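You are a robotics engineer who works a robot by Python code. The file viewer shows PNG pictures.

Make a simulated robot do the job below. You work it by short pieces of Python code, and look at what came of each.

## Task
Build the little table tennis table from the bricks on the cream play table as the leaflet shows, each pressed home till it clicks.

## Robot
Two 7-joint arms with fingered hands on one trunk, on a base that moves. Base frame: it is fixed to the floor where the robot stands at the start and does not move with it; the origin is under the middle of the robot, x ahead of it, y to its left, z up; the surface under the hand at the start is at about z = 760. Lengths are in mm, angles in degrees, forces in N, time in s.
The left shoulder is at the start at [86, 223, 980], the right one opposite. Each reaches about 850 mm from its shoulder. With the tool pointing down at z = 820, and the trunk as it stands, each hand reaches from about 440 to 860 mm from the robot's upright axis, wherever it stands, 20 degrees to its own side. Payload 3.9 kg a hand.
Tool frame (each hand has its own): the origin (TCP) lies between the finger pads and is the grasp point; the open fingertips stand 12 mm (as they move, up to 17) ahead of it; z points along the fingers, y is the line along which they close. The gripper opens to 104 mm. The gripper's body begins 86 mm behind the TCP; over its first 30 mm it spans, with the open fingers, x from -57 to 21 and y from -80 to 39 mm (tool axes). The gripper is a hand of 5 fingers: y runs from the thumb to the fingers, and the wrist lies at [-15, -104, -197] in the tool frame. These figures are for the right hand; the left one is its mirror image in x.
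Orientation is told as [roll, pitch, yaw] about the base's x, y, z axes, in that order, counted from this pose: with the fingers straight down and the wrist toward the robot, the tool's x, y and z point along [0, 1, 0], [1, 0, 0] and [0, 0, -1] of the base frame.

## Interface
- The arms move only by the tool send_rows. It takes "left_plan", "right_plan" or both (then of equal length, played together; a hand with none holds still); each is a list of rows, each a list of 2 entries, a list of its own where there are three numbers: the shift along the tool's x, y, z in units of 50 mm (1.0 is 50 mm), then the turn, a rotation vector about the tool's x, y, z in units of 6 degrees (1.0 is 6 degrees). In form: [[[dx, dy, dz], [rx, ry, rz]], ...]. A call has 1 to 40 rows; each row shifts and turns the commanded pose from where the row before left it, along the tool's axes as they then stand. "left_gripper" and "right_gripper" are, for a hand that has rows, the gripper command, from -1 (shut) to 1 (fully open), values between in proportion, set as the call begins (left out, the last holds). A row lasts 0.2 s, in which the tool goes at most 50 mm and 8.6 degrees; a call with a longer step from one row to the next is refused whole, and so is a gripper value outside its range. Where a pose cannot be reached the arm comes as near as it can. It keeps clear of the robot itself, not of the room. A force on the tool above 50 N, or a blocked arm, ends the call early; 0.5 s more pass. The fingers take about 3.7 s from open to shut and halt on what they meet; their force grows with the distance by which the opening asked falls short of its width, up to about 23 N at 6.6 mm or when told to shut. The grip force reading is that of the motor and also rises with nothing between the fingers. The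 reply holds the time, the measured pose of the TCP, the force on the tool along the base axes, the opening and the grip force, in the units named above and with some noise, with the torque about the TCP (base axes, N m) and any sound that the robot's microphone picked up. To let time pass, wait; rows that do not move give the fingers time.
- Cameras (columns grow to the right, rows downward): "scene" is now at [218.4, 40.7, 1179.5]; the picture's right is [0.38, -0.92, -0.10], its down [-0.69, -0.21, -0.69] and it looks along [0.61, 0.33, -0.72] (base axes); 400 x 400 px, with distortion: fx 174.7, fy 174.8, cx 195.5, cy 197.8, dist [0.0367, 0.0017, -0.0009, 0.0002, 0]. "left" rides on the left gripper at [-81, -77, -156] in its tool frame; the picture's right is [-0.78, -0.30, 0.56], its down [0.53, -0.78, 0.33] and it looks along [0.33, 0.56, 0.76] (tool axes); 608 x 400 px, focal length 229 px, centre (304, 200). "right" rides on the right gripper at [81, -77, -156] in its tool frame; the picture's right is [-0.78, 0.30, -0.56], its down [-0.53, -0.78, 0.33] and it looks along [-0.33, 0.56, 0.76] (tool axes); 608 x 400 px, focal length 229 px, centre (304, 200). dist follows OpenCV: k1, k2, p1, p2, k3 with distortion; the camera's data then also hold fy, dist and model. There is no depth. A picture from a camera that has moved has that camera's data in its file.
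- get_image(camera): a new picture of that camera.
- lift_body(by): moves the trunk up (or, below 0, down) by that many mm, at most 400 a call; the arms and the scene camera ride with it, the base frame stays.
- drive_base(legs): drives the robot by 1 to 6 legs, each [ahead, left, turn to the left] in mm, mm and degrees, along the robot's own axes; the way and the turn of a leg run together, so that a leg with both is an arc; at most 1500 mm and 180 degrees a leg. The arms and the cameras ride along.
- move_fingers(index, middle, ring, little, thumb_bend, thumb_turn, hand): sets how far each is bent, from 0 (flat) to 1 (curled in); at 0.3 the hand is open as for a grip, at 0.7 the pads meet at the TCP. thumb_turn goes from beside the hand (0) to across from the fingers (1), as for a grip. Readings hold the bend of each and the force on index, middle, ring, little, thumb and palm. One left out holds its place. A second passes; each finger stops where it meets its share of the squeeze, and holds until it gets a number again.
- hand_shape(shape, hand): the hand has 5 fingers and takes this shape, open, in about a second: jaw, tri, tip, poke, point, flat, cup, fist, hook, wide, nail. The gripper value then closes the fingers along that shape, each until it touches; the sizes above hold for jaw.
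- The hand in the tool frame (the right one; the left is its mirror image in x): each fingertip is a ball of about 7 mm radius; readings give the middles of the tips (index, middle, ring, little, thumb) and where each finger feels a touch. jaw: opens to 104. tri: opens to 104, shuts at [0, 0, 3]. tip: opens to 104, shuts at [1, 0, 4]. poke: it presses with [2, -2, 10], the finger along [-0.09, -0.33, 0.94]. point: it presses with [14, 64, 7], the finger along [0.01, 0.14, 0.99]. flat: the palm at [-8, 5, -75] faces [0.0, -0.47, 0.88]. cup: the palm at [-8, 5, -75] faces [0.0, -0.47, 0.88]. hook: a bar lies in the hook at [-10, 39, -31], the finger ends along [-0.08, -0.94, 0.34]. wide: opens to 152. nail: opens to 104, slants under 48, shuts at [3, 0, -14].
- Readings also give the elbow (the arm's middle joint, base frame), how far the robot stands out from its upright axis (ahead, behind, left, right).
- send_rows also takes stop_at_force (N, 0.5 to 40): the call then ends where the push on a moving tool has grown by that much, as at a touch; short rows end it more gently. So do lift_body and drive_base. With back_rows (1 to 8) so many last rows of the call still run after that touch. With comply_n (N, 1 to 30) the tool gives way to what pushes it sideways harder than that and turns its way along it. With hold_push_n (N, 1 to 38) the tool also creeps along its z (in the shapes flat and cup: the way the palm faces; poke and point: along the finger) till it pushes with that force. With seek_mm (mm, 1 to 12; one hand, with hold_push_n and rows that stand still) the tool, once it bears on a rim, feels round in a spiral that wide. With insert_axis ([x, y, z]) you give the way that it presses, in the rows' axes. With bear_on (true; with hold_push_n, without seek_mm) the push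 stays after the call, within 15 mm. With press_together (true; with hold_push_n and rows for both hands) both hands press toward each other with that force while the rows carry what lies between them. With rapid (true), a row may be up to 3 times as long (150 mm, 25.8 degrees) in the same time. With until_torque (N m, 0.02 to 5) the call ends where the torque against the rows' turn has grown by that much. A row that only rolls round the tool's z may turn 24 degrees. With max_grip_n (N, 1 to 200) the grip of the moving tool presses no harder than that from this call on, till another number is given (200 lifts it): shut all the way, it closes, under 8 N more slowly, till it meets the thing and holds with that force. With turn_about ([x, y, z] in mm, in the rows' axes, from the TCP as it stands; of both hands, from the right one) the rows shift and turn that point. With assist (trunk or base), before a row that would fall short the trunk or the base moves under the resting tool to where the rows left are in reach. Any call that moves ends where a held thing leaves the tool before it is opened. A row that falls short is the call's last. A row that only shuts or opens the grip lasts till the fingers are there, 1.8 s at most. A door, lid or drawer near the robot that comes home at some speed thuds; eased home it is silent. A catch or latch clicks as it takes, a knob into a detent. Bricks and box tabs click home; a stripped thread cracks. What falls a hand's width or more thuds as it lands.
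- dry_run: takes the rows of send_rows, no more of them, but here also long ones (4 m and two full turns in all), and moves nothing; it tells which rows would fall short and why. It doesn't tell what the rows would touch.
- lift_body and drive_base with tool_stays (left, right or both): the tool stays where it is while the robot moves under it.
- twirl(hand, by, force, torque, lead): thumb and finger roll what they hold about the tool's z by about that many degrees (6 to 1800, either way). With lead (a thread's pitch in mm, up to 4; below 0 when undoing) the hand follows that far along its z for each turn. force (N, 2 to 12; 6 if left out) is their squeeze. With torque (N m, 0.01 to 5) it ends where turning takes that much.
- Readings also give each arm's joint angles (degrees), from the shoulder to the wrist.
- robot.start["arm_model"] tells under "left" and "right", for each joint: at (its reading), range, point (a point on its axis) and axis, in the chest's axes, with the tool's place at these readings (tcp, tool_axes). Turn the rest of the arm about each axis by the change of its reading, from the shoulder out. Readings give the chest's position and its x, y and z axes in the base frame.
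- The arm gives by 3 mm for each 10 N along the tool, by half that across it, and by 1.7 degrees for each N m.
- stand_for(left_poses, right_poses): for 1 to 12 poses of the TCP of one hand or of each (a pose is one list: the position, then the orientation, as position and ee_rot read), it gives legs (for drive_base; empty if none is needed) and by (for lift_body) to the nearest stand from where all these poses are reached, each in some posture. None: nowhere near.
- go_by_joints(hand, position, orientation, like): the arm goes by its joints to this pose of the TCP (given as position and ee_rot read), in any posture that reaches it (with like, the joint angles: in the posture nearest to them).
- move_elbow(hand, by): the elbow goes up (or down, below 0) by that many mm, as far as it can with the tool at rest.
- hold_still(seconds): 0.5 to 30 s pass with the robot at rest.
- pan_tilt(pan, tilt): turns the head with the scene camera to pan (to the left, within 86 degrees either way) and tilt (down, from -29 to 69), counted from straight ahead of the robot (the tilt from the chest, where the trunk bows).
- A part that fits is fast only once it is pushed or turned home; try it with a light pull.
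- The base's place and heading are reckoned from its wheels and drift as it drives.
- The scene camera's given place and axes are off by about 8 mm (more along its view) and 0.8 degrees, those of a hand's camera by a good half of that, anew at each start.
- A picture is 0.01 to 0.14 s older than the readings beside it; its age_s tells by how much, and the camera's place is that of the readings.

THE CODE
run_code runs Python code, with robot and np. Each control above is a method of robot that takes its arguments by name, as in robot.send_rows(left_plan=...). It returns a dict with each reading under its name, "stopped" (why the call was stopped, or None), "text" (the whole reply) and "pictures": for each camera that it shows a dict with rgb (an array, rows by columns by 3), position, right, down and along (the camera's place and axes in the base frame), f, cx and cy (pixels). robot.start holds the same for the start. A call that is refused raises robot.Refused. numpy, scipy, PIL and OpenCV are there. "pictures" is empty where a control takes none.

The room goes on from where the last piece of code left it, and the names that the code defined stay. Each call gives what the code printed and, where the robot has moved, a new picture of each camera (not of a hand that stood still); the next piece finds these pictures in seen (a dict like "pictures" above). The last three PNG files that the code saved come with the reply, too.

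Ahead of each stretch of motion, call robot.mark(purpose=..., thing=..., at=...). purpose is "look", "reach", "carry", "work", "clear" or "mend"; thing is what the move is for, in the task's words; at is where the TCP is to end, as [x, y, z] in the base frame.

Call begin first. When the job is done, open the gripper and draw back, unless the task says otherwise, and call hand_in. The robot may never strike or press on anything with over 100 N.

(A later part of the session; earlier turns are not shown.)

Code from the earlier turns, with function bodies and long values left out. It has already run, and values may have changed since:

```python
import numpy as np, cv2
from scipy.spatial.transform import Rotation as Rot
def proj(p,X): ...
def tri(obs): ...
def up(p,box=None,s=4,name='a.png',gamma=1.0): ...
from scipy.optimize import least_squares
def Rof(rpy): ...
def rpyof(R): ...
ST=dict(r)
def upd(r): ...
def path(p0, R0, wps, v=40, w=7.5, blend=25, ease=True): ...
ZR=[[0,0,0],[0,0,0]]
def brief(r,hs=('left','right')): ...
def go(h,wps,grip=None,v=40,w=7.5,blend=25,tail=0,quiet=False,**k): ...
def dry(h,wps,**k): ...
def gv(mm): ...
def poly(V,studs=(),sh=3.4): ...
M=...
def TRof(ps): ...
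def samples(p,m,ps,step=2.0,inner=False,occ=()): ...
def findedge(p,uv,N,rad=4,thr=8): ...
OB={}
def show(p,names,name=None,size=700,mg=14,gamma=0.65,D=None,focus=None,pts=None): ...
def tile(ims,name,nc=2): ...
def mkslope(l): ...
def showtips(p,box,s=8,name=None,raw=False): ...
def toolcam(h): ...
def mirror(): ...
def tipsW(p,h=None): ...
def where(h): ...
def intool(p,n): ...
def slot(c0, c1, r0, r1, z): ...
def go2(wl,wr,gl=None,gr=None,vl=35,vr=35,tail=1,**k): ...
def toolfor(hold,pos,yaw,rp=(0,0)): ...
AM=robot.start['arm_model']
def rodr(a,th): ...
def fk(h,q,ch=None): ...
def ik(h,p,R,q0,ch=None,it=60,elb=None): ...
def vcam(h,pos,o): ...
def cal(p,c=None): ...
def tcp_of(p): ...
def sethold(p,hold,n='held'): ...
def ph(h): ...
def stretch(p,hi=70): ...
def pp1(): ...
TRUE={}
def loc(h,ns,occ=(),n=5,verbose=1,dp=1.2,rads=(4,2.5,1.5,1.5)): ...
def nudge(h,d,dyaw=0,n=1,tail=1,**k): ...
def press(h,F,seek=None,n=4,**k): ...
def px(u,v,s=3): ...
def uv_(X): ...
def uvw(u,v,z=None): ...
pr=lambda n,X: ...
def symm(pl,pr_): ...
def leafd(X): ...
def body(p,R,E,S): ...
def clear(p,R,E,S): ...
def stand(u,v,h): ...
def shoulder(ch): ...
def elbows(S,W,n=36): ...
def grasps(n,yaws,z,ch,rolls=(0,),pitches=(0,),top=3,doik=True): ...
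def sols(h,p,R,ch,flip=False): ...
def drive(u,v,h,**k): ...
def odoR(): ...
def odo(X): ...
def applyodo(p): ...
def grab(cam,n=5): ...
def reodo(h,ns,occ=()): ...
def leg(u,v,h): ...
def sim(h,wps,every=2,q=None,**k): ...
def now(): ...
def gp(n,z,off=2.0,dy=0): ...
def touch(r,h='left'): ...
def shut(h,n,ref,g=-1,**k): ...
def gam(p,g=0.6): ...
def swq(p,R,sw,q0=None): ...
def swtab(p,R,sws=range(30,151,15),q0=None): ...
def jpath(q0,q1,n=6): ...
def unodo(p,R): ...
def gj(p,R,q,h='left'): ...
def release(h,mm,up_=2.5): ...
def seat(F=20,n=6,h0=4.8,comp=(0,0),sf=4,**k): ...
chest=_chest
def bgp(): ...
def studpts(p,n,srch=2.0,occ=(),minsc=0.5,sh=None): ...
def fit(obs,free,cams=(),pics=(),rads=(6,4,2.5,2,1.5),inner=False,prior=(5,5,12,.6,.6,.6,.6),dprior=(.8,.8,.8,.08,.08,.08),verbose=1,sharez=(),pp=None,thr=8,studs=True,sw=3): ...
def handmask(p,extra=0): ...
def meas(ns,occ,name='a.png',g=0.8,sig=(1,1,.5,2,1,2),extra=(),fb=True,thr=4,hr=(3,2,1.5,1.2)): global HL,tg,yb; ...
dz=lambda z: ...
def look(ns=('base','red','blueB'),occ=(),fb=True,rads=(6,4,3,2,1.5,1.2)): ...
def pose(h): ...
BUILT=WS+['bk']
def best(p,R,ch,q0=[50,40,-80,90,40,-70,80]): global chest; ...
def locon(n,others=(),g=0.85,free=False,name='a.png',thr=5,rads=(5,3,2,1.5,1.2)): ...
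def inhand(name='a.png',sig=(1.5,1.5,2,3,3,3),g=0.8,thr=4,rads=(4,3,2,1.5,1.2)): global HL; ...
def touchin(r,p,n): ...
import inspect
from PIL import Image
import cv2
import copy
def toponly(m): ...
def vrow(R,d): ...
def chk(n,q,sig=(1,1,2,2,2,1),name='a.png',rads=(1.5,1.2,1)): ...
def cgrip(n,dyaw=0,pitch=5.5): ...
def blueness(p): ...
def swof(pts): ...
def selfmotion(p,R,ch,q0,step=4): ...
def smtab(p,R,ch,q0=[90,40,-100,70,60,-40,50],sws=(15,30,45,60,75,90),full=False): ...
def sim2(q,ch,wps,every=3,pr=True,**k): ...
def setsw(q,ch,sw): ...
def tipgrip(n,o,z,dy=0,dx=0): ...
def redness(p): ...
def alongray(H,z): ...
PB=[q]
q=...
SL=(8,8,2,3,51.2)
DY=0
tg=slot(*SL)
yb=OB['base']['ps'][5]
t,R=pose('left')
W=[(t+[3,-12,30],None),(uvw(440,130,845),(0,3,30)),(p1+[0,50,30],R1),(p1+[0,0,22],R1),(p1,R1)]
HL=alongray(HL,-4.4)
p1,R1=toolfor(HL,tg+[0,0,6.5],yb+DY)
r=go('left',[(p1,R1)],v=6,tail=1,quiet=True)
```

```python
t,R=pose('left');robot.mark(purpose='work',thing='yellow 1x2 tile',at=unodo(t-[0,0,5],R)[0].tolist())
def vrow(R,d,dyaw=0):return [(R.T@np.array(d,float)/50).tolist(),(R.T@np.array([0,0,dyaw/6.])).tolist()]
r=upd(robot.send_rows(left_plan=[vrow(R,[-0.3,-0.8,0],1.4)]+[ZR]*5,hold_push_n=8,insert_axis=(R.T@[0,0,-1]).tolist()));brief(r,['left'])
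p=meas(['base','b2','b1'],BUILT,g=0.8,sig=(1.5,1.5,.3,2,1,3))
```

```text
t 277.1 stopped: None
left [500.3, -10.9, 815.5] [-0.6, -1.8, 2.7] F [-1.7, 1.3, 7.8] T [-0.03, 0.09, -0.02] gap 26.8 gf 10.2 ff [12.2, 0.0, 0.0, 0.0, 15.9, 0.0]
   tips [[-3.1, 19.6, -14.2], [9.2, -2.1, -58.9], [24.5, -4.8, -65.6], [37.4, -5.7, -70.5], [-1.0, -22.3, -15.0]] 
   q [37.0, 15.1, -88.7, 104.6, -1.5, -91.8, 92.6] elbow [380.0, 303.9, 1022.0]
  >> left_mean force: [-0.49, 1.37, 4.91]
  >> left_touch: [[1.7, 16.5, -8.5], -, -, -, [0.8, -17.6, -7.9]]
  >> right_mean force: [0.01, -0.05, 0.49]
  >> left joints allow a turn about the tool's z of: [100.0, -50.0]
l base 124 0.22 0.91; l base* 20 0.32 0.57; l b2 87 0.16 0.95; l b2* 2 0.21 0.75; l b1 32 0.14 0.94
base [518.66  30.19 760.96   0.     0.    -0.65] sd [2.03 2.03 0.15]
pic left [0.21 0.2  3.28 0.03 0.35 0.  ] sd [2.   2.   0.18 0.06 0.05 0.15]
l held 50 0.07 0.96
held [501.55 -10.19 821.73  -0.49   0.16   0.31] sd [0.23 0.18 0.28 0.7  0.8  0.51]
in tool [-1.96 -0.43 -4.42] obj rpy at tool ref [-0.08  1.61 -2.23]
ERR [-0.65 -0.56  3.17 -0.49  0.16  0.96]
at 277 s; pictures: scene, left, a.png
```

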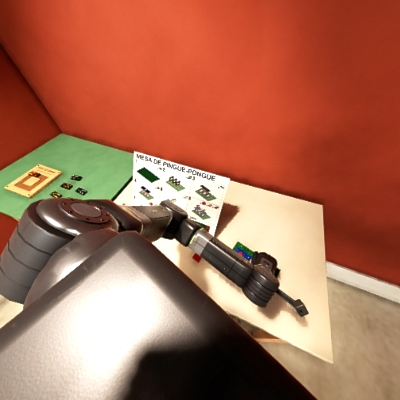

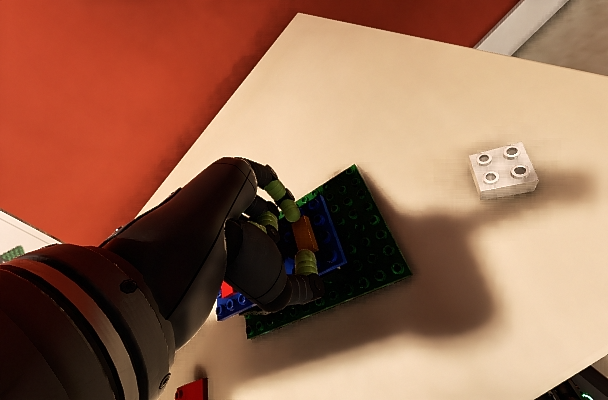

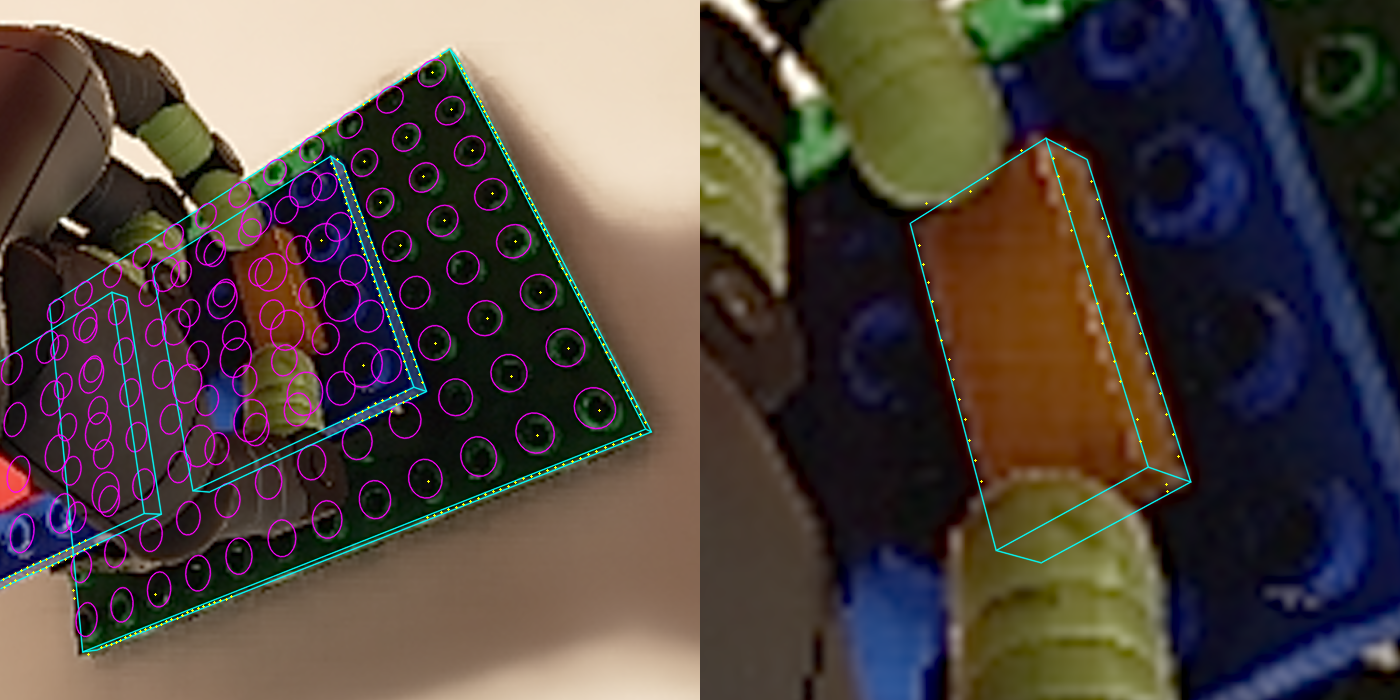

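```python
t,R=pose('left')
r=upd(robot.send_rows(left_plan=[vrow(R,[0,0,1.5]),vrow(R,[0,0,.5]),vrow(R,[0,0,1]),vrow(R,[0,0,3]),vrow(R,[0,0,5])],left_gripper=gv(32)));print(r['stopped'],r['left_finger forces'],r['left_finger_gap'],[l for l in r['text'].split('\n') if 'heard' in l])
OB['yt']=dict(m=M['tile'],ps=np.r_[tg+[0,0,1.5],0,0,yb+DY],nomask=True,inner=True)
q=look(['base','b2','b1'],occ=BUILT+['yt'],rads=(5,3,2,1.5,1.2));OB['yt']['ps']=np.r_[slot(*SL)+[0,0,2],0,0,OB['base']['ps'][5]+DY];chk('yt',q,sig=(1,1,.5,1,1,2))
e=OB['yt']['ps'][:3]-slot(*SL)
if np.hypot(*e[:2])<1.2 and e[2]<3.8:
    yb=OB['base']['ps'][5];Rp=Rof((0,-1,yb+2));cp=slot(8,8,2,3,51.2+6.4+2);pp_=cp-Rp@[-3,-1.5,-6]
    print(pp_-pose('left')[0])
    r=go('left',[(pp_+[0,0,3],Rp)],grip=-1,v=4,tail=4,quiet=True,max_grip_n=10);print(r['left_finger_gap'],r['left_fingertips'],r['left_ft_force'],touch(r))
    q=look(['base','b2','b1'],occ=BUILT+['yt'],rads=(5,3,2,1.5,1.2));cp=slot(8,8,2,3,51.2+6.4+2);print(tipsW(q)[[0,4]]-cp);show(q,['yt'],'b.png',pts=tipsW(q)[[0,4]],mg=25)
```

```text
None [0.1, 0.1, 0.0, 0.0, 0.1, 0.0] 31.5 []
l base 156 0.15 0.96; l base* 19 0.38 0.55; l b2 95 0.20 0.96; l b2* 1 0.09 1.00; l b1 31 0.33 0.61; l b1* 2 0.87 0.25
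base [518.29  28.58 760.96   0.     0.    -0.52] sd [2.03 2.02 0.15]
pic left [ 0.23  0.19  2.78 -0.31  0.39  0.  ] sd [2.   2.   0.15 0.04 0.05 0.15]
l yt 49 0.07 0.98
yt [501.79 -11.5  820.76  -0.59  -0.5    0.17] sd [0.26 0.23 0.42 0.66 0.63 0.43]
ERR [-0.14 -0.23  2.2  -0.59 -0.5   0.69]
[ 1.68776228  1.42440434 -2.82315992]
0.0 [[-4.1, 4.1, -13.3], [9.3, -3.5, -47.4], [24.8, -6.9, -55.3], [36.8, -9.0, -61.6], [-1.6, -9.8, -15.2]] [-1.4, -0.9, 0.3] None
l base 157 0.20 0.98; l base* 22 0.45 0.55; l b2 101 0.15 0.95; l b2* 4 0.43 0.62; l b1 34 0.13 0.88; l b1* 1 1.19 0.00
base [517.42  29.74 760.96   0.     0.    -0.63] sd [2.03 2.03 0.15]
pic left [ 0.28  0.22  3.97 -0.07  0.46  0.  ] sd [2.   2.   0.16 0.05 0.04 0.15]
[[ 5.61279914 -0.55679537 11.10799962]
 [-8.36853935  1.63134889 12.78257378]]
at 280 s; pictures: scene, left, a.png, b.png
```

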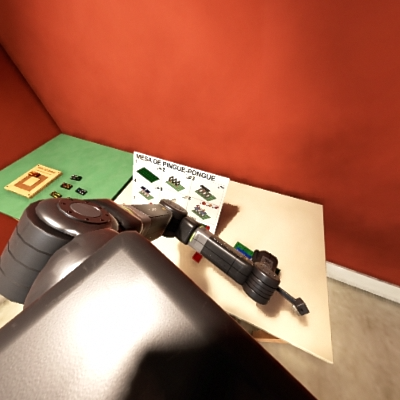

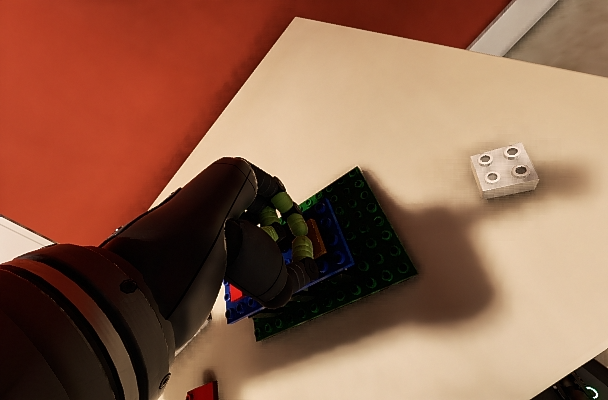

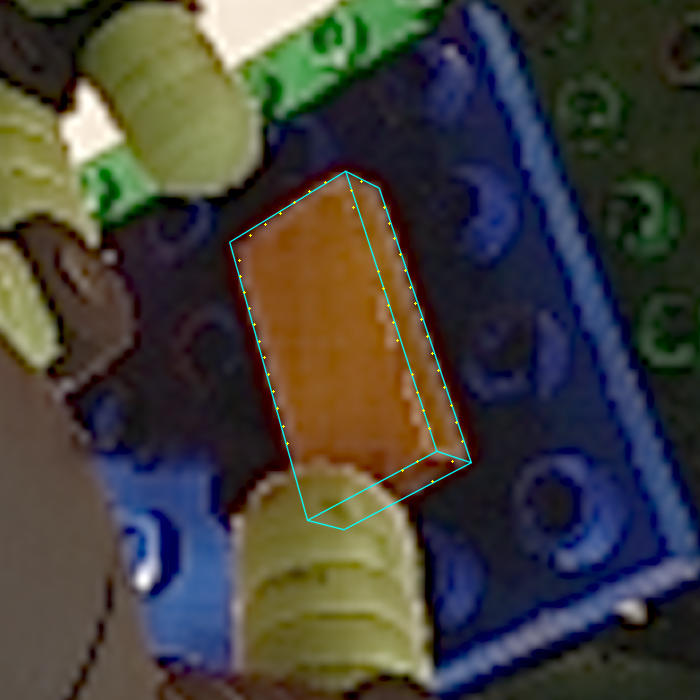

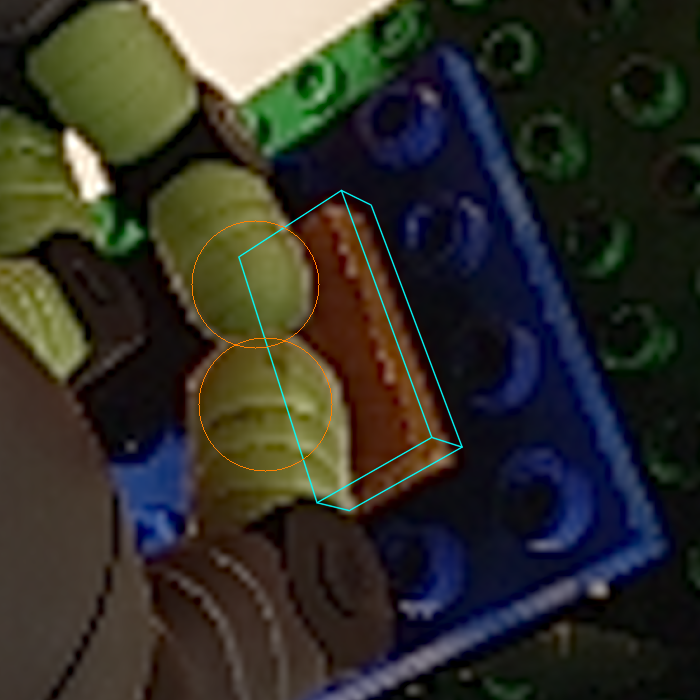

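```python
t,R=pose('left')
r=upd(robot.send_rows(left_plan=[vrow(R,[1,-0.6,-2.5])]+[ZR]*6,hold_push_n=17,insert_axis=(R.T@[0,0,-1]).tolist()));brief(r,['left'])
OB['yt']['slot']=SL
q=look(['base','b2','b1'],occ=BUILT+['yt'],rads=(5,3,2,1.5,1.2));print(touchin(r,q,'yt'));show(q,['yt'],'b.png',pts=tipsW(q)[[0,4]],mg=25)
```

```text
t 282.0 stopped: None
left [503.6, -11.9, 814.0] [-0.3, -1.8, 1.5] F [0.4, 2.7, 17.9] T [-0.05, 0.06, 0.04] gap 0.0 gf 9.5 ff [0.0, 0.1, 0.1, 0.0, 22.7, 0.0]
   tips [[-7.2, 1.8, -14.6], [7.8, -2.2, -58.1], [24.7, -5.0, -64.6], [37.1, -6.3, -69.5], [-2.4, -7.8, -16.2]] 
   q [37.1, 15.4, -88.1, 104.3, -1.3, -90.6, 91.0] elbow [378.3, 303.9, 1022.3]
  >> left_mean force: [-0.41, 2.48, 14.63]
  >> left_touch: [-, -, -, -, [-2.9, -4.4, -10.9]]
  >> right_mean force: [-0.02, 0.07, 0.14]
  >> left joints allow a turn about the tool's z of: [90.0, -50.0]
  >> heard: click
l base 157 0.18 0.94; l base* 25 0.39 0.64; l b2 95 0.15 0.93; l b2* 2 0.28 1.00; l b1 39 0.22 0.92
base [517.53  29.33 760.96   0.     0.    -0.53] sd [2.03 2.03 0.15]
pic left [ 0.27  0.21  3.65 -0.02  0.39  0.  ] sd [2.   2.   0.15 0.05 0.04 0.15]
[None, None, None, None, [-1.0, -1.5, 9.6]]
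at 282 s; pictures: scene, left, b.png
```

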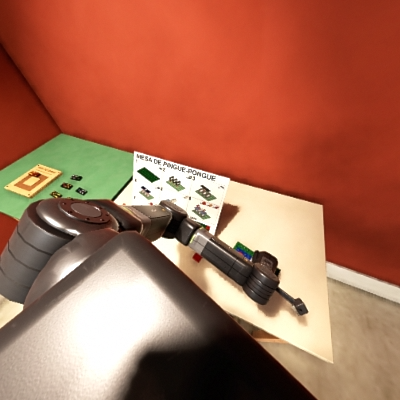

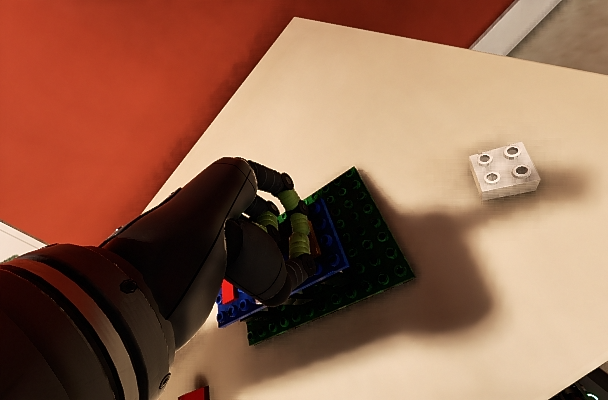

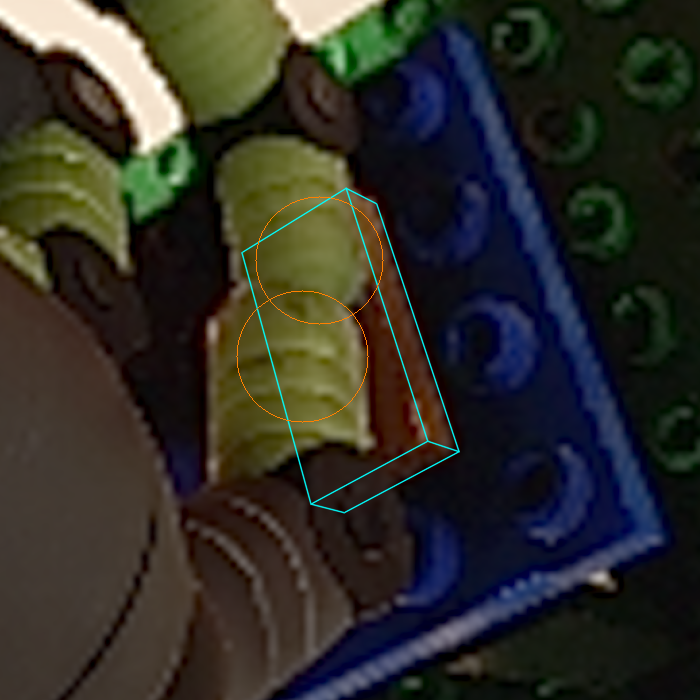

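```python
OB['yt'].update(nomask=False);BUILT.append('yt')
import types
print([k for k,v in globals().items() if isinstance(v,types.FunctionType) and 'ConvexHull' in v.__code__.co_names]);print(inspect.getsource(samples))
```

```text
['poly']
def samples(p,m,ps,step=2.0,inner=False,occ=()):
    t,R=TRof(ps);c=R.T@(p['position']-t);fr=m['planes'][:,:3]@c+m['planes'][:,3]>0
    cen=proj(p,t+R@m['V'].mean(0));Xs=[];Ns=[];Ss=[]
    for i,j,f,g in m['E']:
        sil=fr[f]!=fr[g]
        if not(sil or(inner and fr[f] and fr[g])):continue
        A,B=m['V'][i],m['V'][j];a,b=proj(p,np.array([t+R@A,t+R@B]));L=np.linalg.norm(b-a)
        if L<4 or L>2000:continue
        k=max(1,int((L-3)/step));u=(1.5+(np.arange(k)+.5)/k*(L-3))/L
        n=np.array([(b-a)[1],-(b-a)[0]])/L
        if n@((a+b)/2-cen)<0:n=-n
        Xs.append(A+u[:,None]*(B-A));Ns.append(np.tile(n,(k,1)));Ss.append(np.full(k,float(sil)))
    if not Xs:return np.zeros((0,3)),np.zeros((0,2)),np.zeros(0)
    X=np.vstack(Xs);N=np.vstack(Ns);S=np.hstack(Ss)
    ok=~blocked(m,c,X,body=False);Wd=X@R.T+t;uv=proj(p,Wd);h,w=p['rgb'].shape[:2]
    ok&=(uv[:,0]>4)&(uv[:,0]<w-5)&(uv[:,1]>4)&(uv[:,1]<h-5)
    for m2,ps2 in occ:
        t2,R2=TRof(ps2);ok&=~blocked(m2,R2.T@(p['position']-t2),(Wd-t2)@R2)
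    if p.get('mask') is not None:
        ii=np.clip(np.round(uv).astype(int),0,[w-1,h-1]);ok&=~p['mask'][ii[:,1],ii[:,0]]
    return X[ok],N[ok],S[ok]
at 282 s; pictures: none, as the robot has not moved
```

```python
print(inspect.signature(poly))
th_=np.linspace(0,2*np.pi,48,endpoint=False);circ=lambda r_,z:np.c_[r_*np.cos(th_),r_*np.sin(th_),0*th_+z]
BV=np.vstack([circ(7.8,0),circ(7.8,6.4),circ(4.8,10.9)])
M['ball']=copy.deepcopy(M['tile']);M['ball']['V'][:,0]*=7.8/15.8;M['ball']['studs']=np.array([[0,0,6.4]]);M['ball']['sh']=4.5
for pl in M['ball']['planes']:
    if abs(pl[0])>.9:pl[3]=-7.8
OB['ball']=dict(m=M['ball'],ps=np.array([401.,677,760.96,0,0,0]),nomask=True)
def fitball(p,n='ball',free=(0,1),sig=None,rads=(5,3,2,1.5,1.2),name='a.png',g=0.8):
    o=OB[n];q=cal(gam(p,g));mk=p.get('mask2');h0=o['ps'].copy();free=list(free)
    for rad in rads:
        t,R=TRof(o['ps']);U=proj(q,BV@R.T+t);N=np.c_[np.cos(th_),np.sin(th_)];ix=(U@N.T).argmax(0);X=BV[ix];e,ok=findedge(q,U[ix],N,rad,4)
        if mk is not None:ii=np.round(U[ix]).astype(int);ok&=~mk[ii[:,1],ii[:,0]]
        p2=dict(p,mask2=None);Xs,Es=studpts(p2,n,srch=min(max(rad*.75,1.25),3)//.25*.25,minsc=0.6)
        def res(x):
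            ps=o['ps'].copy();ps[free]=x;t,R=TRof(ps);r1=((proj(q,X[ok]@R.T+t)-e[ok])*N[ok]).sum(1)
            r2=(proj(q,Xs@R.T+t)-Es).ravel()*2 if len(Xs) else []
            return np.r_[r1,r2,[] if sig is None else 0.3*(x-h0[free])/np.array(sig)]
        s=least_squares(res,o['ps'][free],loss='cauchy',f_scale=max(.3,rad/5),x_scale=1.,diff_step=None);o['ps'][free]=s.x
    print(n,np.round(o['ps'],2),'pts',ok.sum(),'med %.2f mean %.2f'%(np.median(np.abs(s.fun[:ok.sum()])),np.mean(s.fun[:ok.sum()])),'stud',np.round(s.fun[ok.sum():ok.sum()+2*len(Xs)]/2,2))
    t,R=TRof(o['ps']);U=proj(q,BV@R.T+t);c=U.mean(0);rr=32;s_=700/(2*rr);o_=c-rr
    im=cv2.warpAffine(p['rgb'].astype(np.float32),np.array([[s_,0,-o_[0]*s_],[0,s_,-o_[1]*s_]]),(700,700),flags=cv2.INTER_CUBIC);im=(255*(np.clip(im,0,255)/255)**0.65).astype(np.uint8)
    for k in range(3):cv2.polylines(im,[np.round((U[48*k:48*k+48]-o_)*s_).astype(np.int32)],True,(0,255,255),1,cv2.LINE_AA)
    for x in np.vstack([e[ok],Es]):cv2.circle(im,tuple(np.round((x-o_)*s_).astype(int)),2,(255,255,0),-1)
    if name:Image.fromarray(im).save(name)
    return im
tile([fitball(p_,name=None) for p_ in PB],'a.png')
t,R=pose('left');pb=OB['ball']['ps'][:3]+[0,0,-5]
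for ob in[(-8,-2,30),(-8,-2,40)]:
    W=[(t+[0,0,48],None),(t+[-5,70,50],None),(uvw(440,140,840),(0,3,25)),(uvw(465,500,825),ob),(pb+[0,0,55],ob),(pb+[0,0,24],ob)]
    sim2(ST['left_joint angles'],chest(),W+[(pb,ob)],every=4);dr=dry('left',W+[(pb,ob)])
```

```text
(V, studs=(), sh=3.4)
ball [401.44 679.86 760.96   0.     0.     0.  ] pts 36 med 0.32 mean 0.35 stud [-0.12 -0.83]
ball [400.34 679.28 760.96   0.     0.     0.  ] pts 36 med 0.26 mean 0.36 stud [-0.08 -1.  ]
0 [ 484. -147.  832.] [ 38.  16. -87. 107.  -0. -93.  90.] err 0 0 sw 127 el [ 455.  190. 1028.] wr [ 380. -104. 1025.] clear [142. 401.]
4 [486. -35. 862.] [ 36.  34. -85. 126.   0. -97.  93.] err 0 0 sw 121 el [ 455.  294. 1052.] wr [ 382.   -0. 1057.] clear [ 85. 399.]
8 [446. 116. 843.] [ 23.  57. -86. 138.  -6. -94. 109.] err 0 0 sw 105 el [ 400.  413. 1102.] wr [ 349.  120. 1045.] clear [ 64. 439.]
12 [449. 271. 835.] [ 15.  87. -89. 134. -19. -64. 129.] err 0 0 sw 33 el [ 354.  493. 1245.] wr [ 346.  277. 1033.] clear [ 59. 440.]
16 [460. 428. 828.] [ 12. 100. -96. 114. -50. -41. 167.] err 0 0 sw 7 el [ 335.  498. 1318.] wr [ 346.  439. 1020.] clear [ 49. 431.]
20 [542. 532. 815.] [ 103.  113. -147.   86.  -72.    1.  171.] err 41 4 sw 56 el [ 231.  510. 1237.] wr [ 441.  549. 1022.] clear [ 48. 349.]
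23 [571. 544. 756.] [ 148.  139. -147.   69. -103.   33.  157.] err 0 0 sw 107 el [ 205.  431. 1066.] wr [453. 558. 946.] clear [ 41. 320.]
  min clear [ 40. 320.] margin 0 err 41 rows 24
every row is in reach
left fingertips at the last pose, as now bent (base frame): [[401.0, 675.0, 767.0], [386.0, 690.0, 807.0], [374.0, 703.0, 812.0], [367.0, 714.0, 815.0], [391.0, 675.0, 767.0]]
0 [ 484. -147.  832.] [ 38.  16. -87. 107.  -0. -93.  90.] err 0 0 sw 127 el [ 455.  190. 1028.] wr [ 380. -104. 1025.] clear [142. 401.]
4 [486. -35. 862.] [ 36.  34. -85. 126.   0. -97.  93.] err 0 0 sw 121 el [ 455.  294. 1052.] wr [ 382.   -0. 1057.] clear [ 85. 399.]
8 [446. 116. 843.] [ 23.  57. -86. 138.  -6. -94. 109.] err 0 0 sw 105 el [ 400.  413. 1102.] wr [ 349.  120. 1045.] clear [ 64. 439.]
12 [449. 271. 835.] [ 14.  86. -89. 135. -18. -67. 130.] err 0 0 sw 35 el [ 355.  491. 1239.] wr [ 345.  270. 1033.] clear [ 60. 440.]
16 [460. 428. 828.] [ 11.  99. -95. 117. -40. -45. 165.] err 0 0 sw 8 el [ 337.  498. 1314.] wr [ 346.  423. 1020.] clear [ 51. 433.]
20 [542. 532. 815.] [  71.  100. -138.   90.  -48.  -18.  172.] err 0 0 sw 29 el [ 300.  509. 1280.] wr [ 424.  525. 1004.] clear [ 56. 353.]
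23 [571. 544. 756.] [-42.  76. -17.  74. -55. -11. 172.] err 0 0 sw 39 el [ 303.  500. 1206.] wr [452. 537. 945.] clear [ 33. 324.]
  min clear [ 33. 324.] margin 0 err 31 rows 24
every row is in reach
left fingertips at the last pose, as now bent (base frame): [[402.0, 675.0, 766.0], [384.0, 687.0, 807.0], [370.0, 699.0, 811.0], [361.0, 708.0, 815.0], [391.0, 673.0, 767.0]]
at 282 s; pictures: scene, a.png
```

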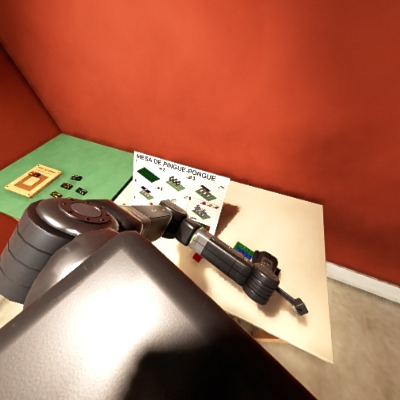

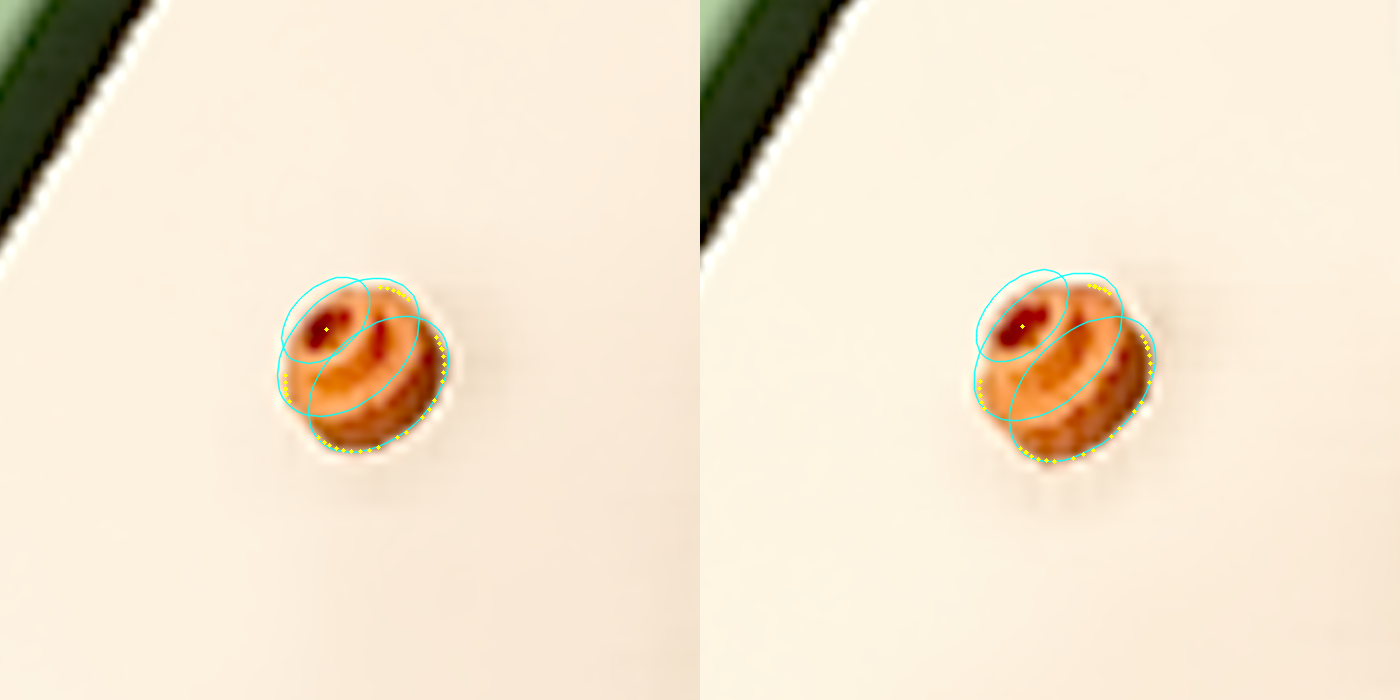

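```python
def simq(q,ch,wps,**k):
    p0,R0,_,_=fk('left',q,ch);pl=path(p0,R0,wps,**k);rg=np.array(AM['left']['range']);mc=1e3;mm=np.full(7,1e3);me=0;dq=0;q=np.array(q,float)
    for p,R in pl:
        qn,e,a,pts=ik('left',p,R,q,ch);dq=max(dq,np.abs(qn-q).max());q=qn;mc=min(mc,clear(p,R,pts[3],pts[1])[0]);mm=np.minimum(mm,np.minimum(q-rg[:,0],rg[:,1]-q));me=max(me,e)
    return q,round(mc),np.round(mm).astype(int),round(me),round(dq),round(swof(pts))
ch=chest()
for ob in[(0,-2,30),(0,-2,45),(-8,-2,45),(-8,-2,55),(0,-2,15),(5,-2,30)]:
    print(ob,smtab(pb,Rof(ob),ch,q0=[40,80,-110,75,-20,-30,150],sws=(15,30,45,60,90,120),full=True)[0])
    for ym in(0,15):
        W=[(t+[0,0,48],None),(t+[-5,70,50],None),(uvw(440,140,840),(0,3,25)),(uvw(465,500,825),(0,0,ob[2]+ym)),(pb+[0,0,55],ob),(pb,ob)]
        o=simq(ST['left_joint angles'],ch,W);print('     ',ym,np.round(o[0]),o[1:])
```

```text
(0, -2, 30) [(30, 2, 36, [-25, 82, -42, 75, -56, -15, 169], [334, 496, 1223]), (45, 21, 36, [-44, 75, -11, 75, -37, -8, 138], [295, 500, 1202]), (60, 19, 36, [-46, 66, 3, 75, 26, -7, 63], [258, 495, 1173])]
      0 [ -9.  84. -61.  75. -57. -18. 172.] (36, array([ 57,  39,  50,   5, 107,  18,   0]), 3, 21, 26)
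      15 [ -9.  84. -61.  75. -57. -17. 172.] (36, array([ 57,  39,  53,   5, 107,  18,   0]), 3, 21, 26)
(0, -2, 45) [(15, 1, 23, [67, 81, -146, 80, -27, -27, 169], [390, 477, 1242]), (30, 25, 23, [-10, 84, -57, 80, -18, -23, 147], [346, 493, 1227]), (45, 24, 23, [-42, 76, -14, 80, -5, -21, 120], [302, 499, 1204]), (60, 21, 23, [-45, 67, 1, 80, 9, -22, 92], [263, 495, 1174]), (90, 26, 23, [-39, 49, 19, 80, 28, -28, 48], [209, 460, 1104])]
      0 [ 15.  85. -85.  80. -21. -24. 153.] (23, array([ 78,  39,  53,   5, 137,  18,  12]), 0, 7, 26)
      15 [ 14.  85. -85.  80. -21. -24. 153.] (23, array([ 78,  39,  57,   5, 143,  18,  16]), 0, 8, 26)
(-8, -2, 45) [(30, 0, 28, [-31, 81, -35, 76, -44, -17, 172], [327, 497, 1219]), (45, 20, 28, [-45, 73, -10, 76, -26, -12, 142], [289, 500, 1199]), (60, 19, 28, [-47, 65, 4, 76, 11, -11, 93], [253, 495, 1171]), (90, 26, 28, [-40, 47, 22, 76, 49, -22, 30], [202, 457, 1100]), (120, 38, 28, [-28, 32, 40, 76, 48, -37, 4], [195, 394, 1032])]
      0 [-31.  81. -35.  76. -44. -17. 172.] (28, array([ 35,  39,  36,   5, 118,  18,   0]), 7, 42, 31)
      15 [-31.  81. -35.  76. -44. -17. 172.] (28, array([ 35,  39,  37,   5, 118,  18,   0]), 7, 42, 31)
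(-8, -2, 55) [(30, 10, 19, [-18, 83, -50, 79, -22, -24, 162], [339, 494, 1224]), (45, 22, 19, [-44, 75, -12, 79, -9, -21, 136], [295, 500, 1201]), (60, 19, 19, [-46, 66, 2, 79, 6, -21, 108], [258, 495, 1173]), (90, 26, 19, [-40, 48, 20, 79, 28, -27, 59], [203, 458, 1102])]
      0 [ 16.  84. -89.  79. -26. -25. 171.] (20, array([ 78,  39,  56,   5, 138,  18,   1]), 0, 8, 23)
      15 [ 15.  84. -88.  79. -25. -25. 171.] (20, array([ 78,  39,  59,   5, 139,  18,   1]), 0, 10, 24)
(0, -2, 15) []
      0 [  50.   83. -131.   69.  -92.  -26.  172.] (24, array([80, 39,  7,  5, 66, 18,  0]), 23, 34, 13)
      15 [  58.   81. -140.   69.  -90.  -27.  172.] (31, array([76, 39,  0,  5, 65, 18,  0]), 23, 63, 10)
(5, -2, 30) [(15, 4, 31, [61, 82, -140, 78, -43, -25, 167], [383, 480, 1240]), (30, 24, 31, [-16, 84, -51, 78, -36, -19, 148], [342, 494, 1227]), (45, 22, 31, [-43, 75, -12, 78, -17, -14, 116], [298, 500, 1203]), (60, 20, 31, [-46, 66, 2, 78, 11, -14, 75], [261, 496, 1175])]
      0 [ 16.  85. -87.  78. -39. -21. 156.] (32, array([ 79,  39,  50,   5, 116,  18,   5]), 0, 9, 24)
      15 [ 15.  85. -87.  78. -39. -21. 156.] (32, array([ 78,  39,  53,   5, 125,  18,  12]), 0, 8, 24)
at 282 s; pictures: none, as the robot has not moved
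```

```python
ob=(-2,-2,40)
W=[(t+[0,0,50],None),(t+[-5,70,52],None),(uvw(440,140,840),(0,3,25)),(uvw(465,500,828),(0,0,55)),(pb+[-5,0,60],ob),(pb+[0,0,36],ob)]
print(simq(ST['left_joint angles'],ch,W+[(pb,ob)]))
robot.mark(purpose='reach',thing='orange round 1x1 (ball)',at=unodo(pb,R)[0].tolist())
r=go('left',W,grip=gv(22),tail=1);now()
def locball(n='ball',**k):
    p=grab('left',10);p['mask2']=handmask(p,2);p['d']=np.zeros(6);TRUE['left']=p;fitball(p,n,**k);t,R=tcp_of(p)
    Rb=Rot.from_euler('z',rpyof(R)[2],degrees=True).as_matrix();print('tips',np.round((tipsW(p)[[0,4]]-OB[n]['ps'][:3])@Rb,1).tolist(),'in tool',np.round(intool(p,n)[0],2));return p
q=locball()
```

```text
(array([ 16.37131329,  84.72712363, -89.11675645,  77.46003894, -39.33011221, -21.43908025, 169.04193418]), 29, array([ 78,  39,  56,   5, 125,  18,   3]), 0, 9, 23)
t 287.8 stopped: None
left [396.6, 679.0, 786.7] [-1.5, -2.1, 39.9] F [1.0, 0.3, -0.3] T [0.0, 0.0, -0.03] gap 22.2 gf 0.1 ff [0.0, 0.0, 0.0, 0.0, 0.0, 0.1]
   tips [[-2.9, 17.8, -14.1], [7.4, -4.5, -48.0], [25.4, -6.7, -54.8], [35.4, -8.0, -62.0], [-3.0, -19.5, -15.4]] 
   q [14.9, 90.2, -86.1, 83.8, -34.9, -21.6, 163.5] elbow [198.3, 569.8, 1260.5]
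  >> left joints allow a turn about the tool's z of: [0.0, -170.0]
tcp [402.3 681.6 786.5] [-1.6 -2.2 39.7] uv [574. 545. 786.] elbow uv [ 355.  496. 1260.] clear [ 37. 320.] chest z 1279.5
ball [400.12 680.85 760.96   0.     0.     0.  ] pts 31 med 0.18 mean 0.12 stud [-0.34 -0.51]
tips [[19.4, -3.3, 40.4], [-18.0, -3.4, 40.2]] in tool [ 1.48 -3.12 25.37]
at 288 s; pictures: scene, left, a.png
```

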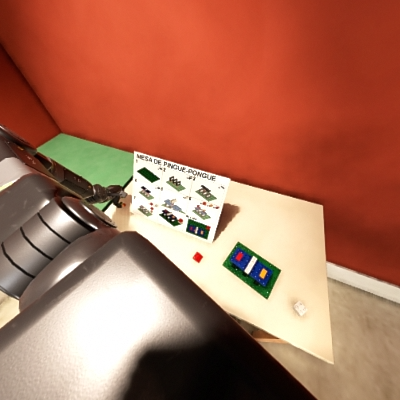

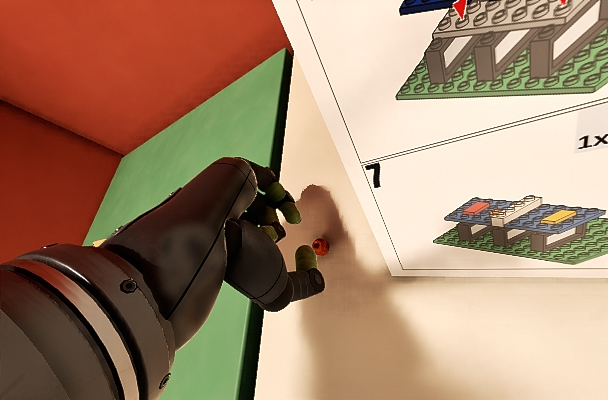

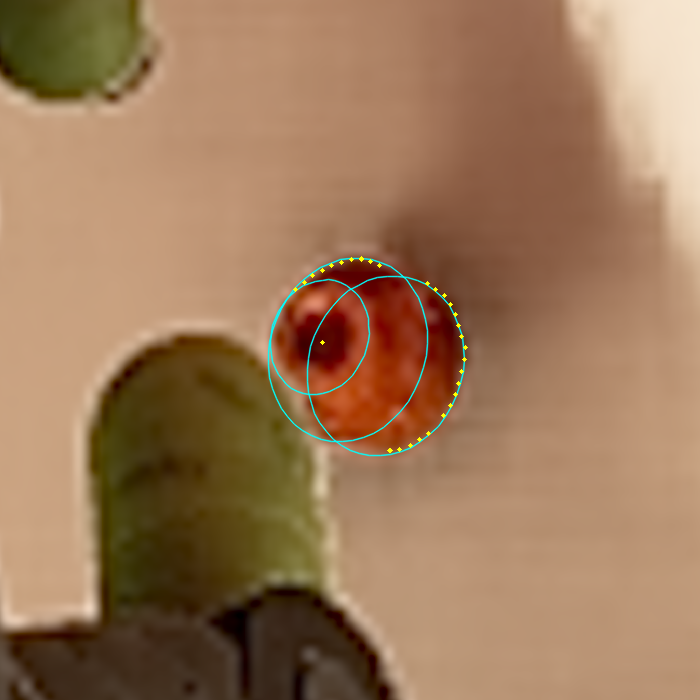

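```python
up(PB[1],(395,60,570,185),6,'c.png')
Rb_=Rof(ob);BT=np.array([-4,-0.7,-4.6]);pb=OB['ball']['ps'][:3]-Rb_@BT
r=go('left',[(pb+[0,0,6],ob)],v=12,tail=1,quiet=True,grip=gv(19));now()
q=locball(name='b.png');pb=OB['ball']['ps'][:3]-Rb_@BT
r=go('left',[(pb+[0,0,1],ob),(pb-[0,0,2],ob)],v=2,blend=0,stop_at_force=2.5)
q=locball()
```

```text
tcp [399.5 682.6 761.4] [-2.2 -2.1 40.2] uv [571. 547. 761.] elbow uv [ 357.  492. 1239.] clear [ 33. 323.] chest z 1279.5
ball [399.74 678.59 760.96   0.     0.     0.  ] pts 31 med 0.29 mean 0.14 stud [-0.06  0.48]
tips [[18.4, 0.6, 14.3], [-15.6, 0.6, 15.2]] in tool [-3.15 -2.41  0.53]
t 290.6 stopped: None
left [391.4, 679.9, 755.0] [-2.2, -2.2, 40.4] F [0.0, -0.7, -0.5] T [0.01, 0.03, -0.03] gap 18.6 gf 0.1 ff [0.0, 0.0, 0.0, 0.0, 0.0, 0.1]
   tips [[-3.1, 16.5, -13.1], [9.8, -3.7, -47.0], [25.4, -6.7, -54.8], [35.4, -8.0, -62.0], [-3.2, -17.4, -15.2]] 
   q [13.1, 85.1, -86.3, 77.7, -41.3, -22.1, 171.0] elbow [205.7, 567.5, 1235.1]
  >> left joints allow a turn about the tool's z of: [0.0, -150.0]
ball [397.96 677.82 760.96   0.     0.     0.  ] pts 27 med 0.29 mean 0.01 stud []
tips [[19.5, 0.4, 7.4], [-14.5, 0.3, 8.3]] in tool [-3.2  -3.25 -6.41]
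at 291 s; pictures: scene, left, c.png, b.png, a.png
```

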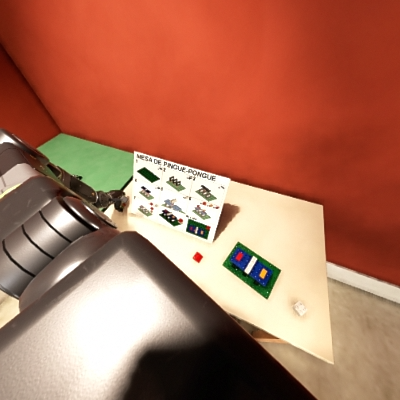

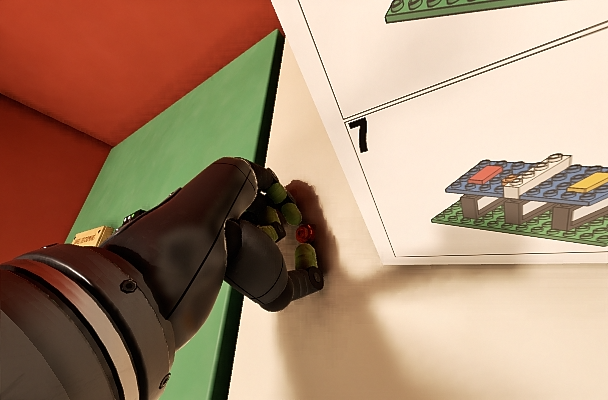

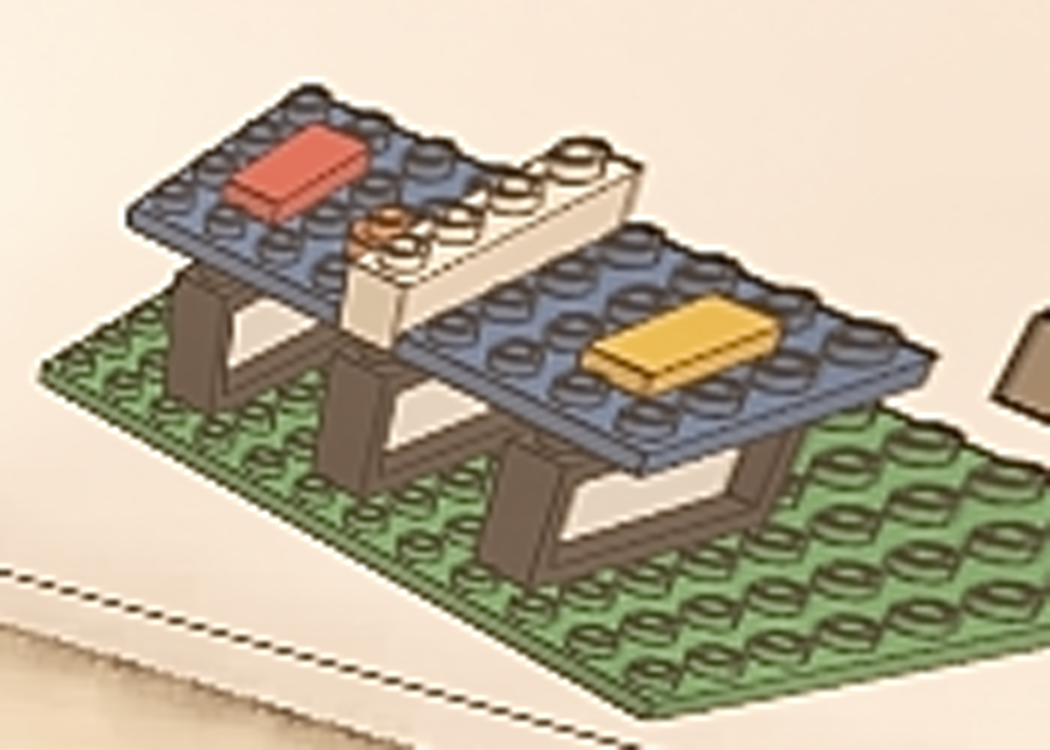

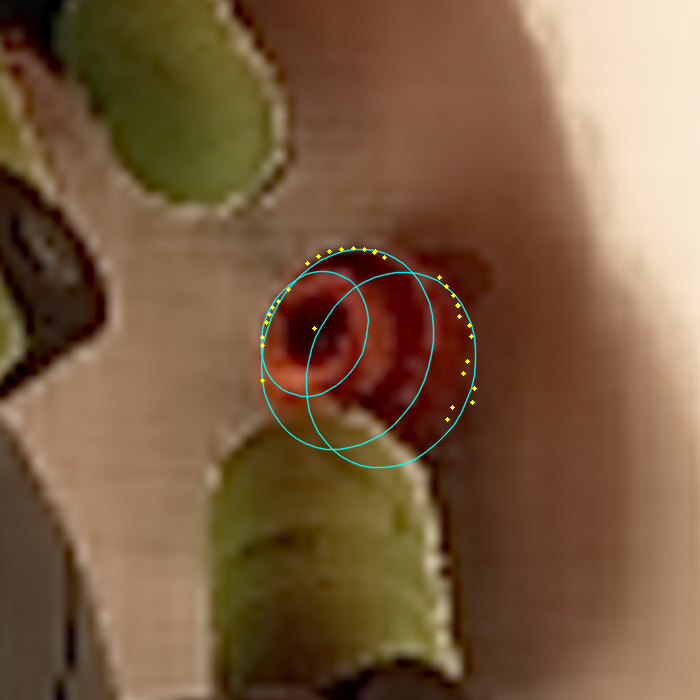

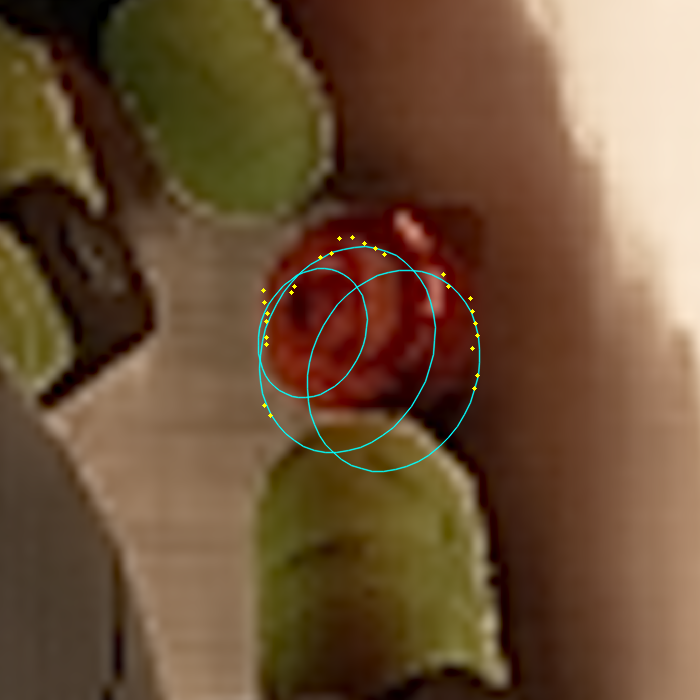

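```python
def orange(p):
    q=dict(p);x=np.clip(p['rgb'],0,255)+3;b=(x[...,0]-x[...,2])/(x[...,0]+x[...,2]);b2=(x[...,0]-x[...,1])/(x[...,0]+x[...,1]);q['rgb']=np.repeat((np.clip(np.minimum(b,b2+0.1),0.3,0.8)*300)[...,None],3,2).astype(np.float32);return q
p=grab('left',24);p['d']=np.zeros(6);TRUE['left']=p;p['mask2']=handmask(p,1)
t,R=tcp_of(p);OB['ball']['ps'][:3]+=R@[-1,2,0];OB['ball']['ps'][2]=760.96
im1=fitball(orange(p),name=None,g=1,rads=(3,2,1.5));print(intool(p,'ball')[0])
im2=fitball(p,name=None,g=0.6,rads=(1.5,1.2));print(intool(p,'ball')[0]);tile([im1,im2],'a.png')
```

```text
ball [400.83 678.34 760.96   0.     0.     0.  ] pts 38 med 0.23 mean -0.17 stud []
[-4.65727091 -0.72164356 -6.25844626]
ball [400.63 678.4  760.96   0.     0.     0.  ] pts 32 med 0.25 mean 0.12 stud [ 0.67 -1.19]
[-4.47927349 -0.8312095  -6.26942541]
at 291 s; pictures: a.png
```

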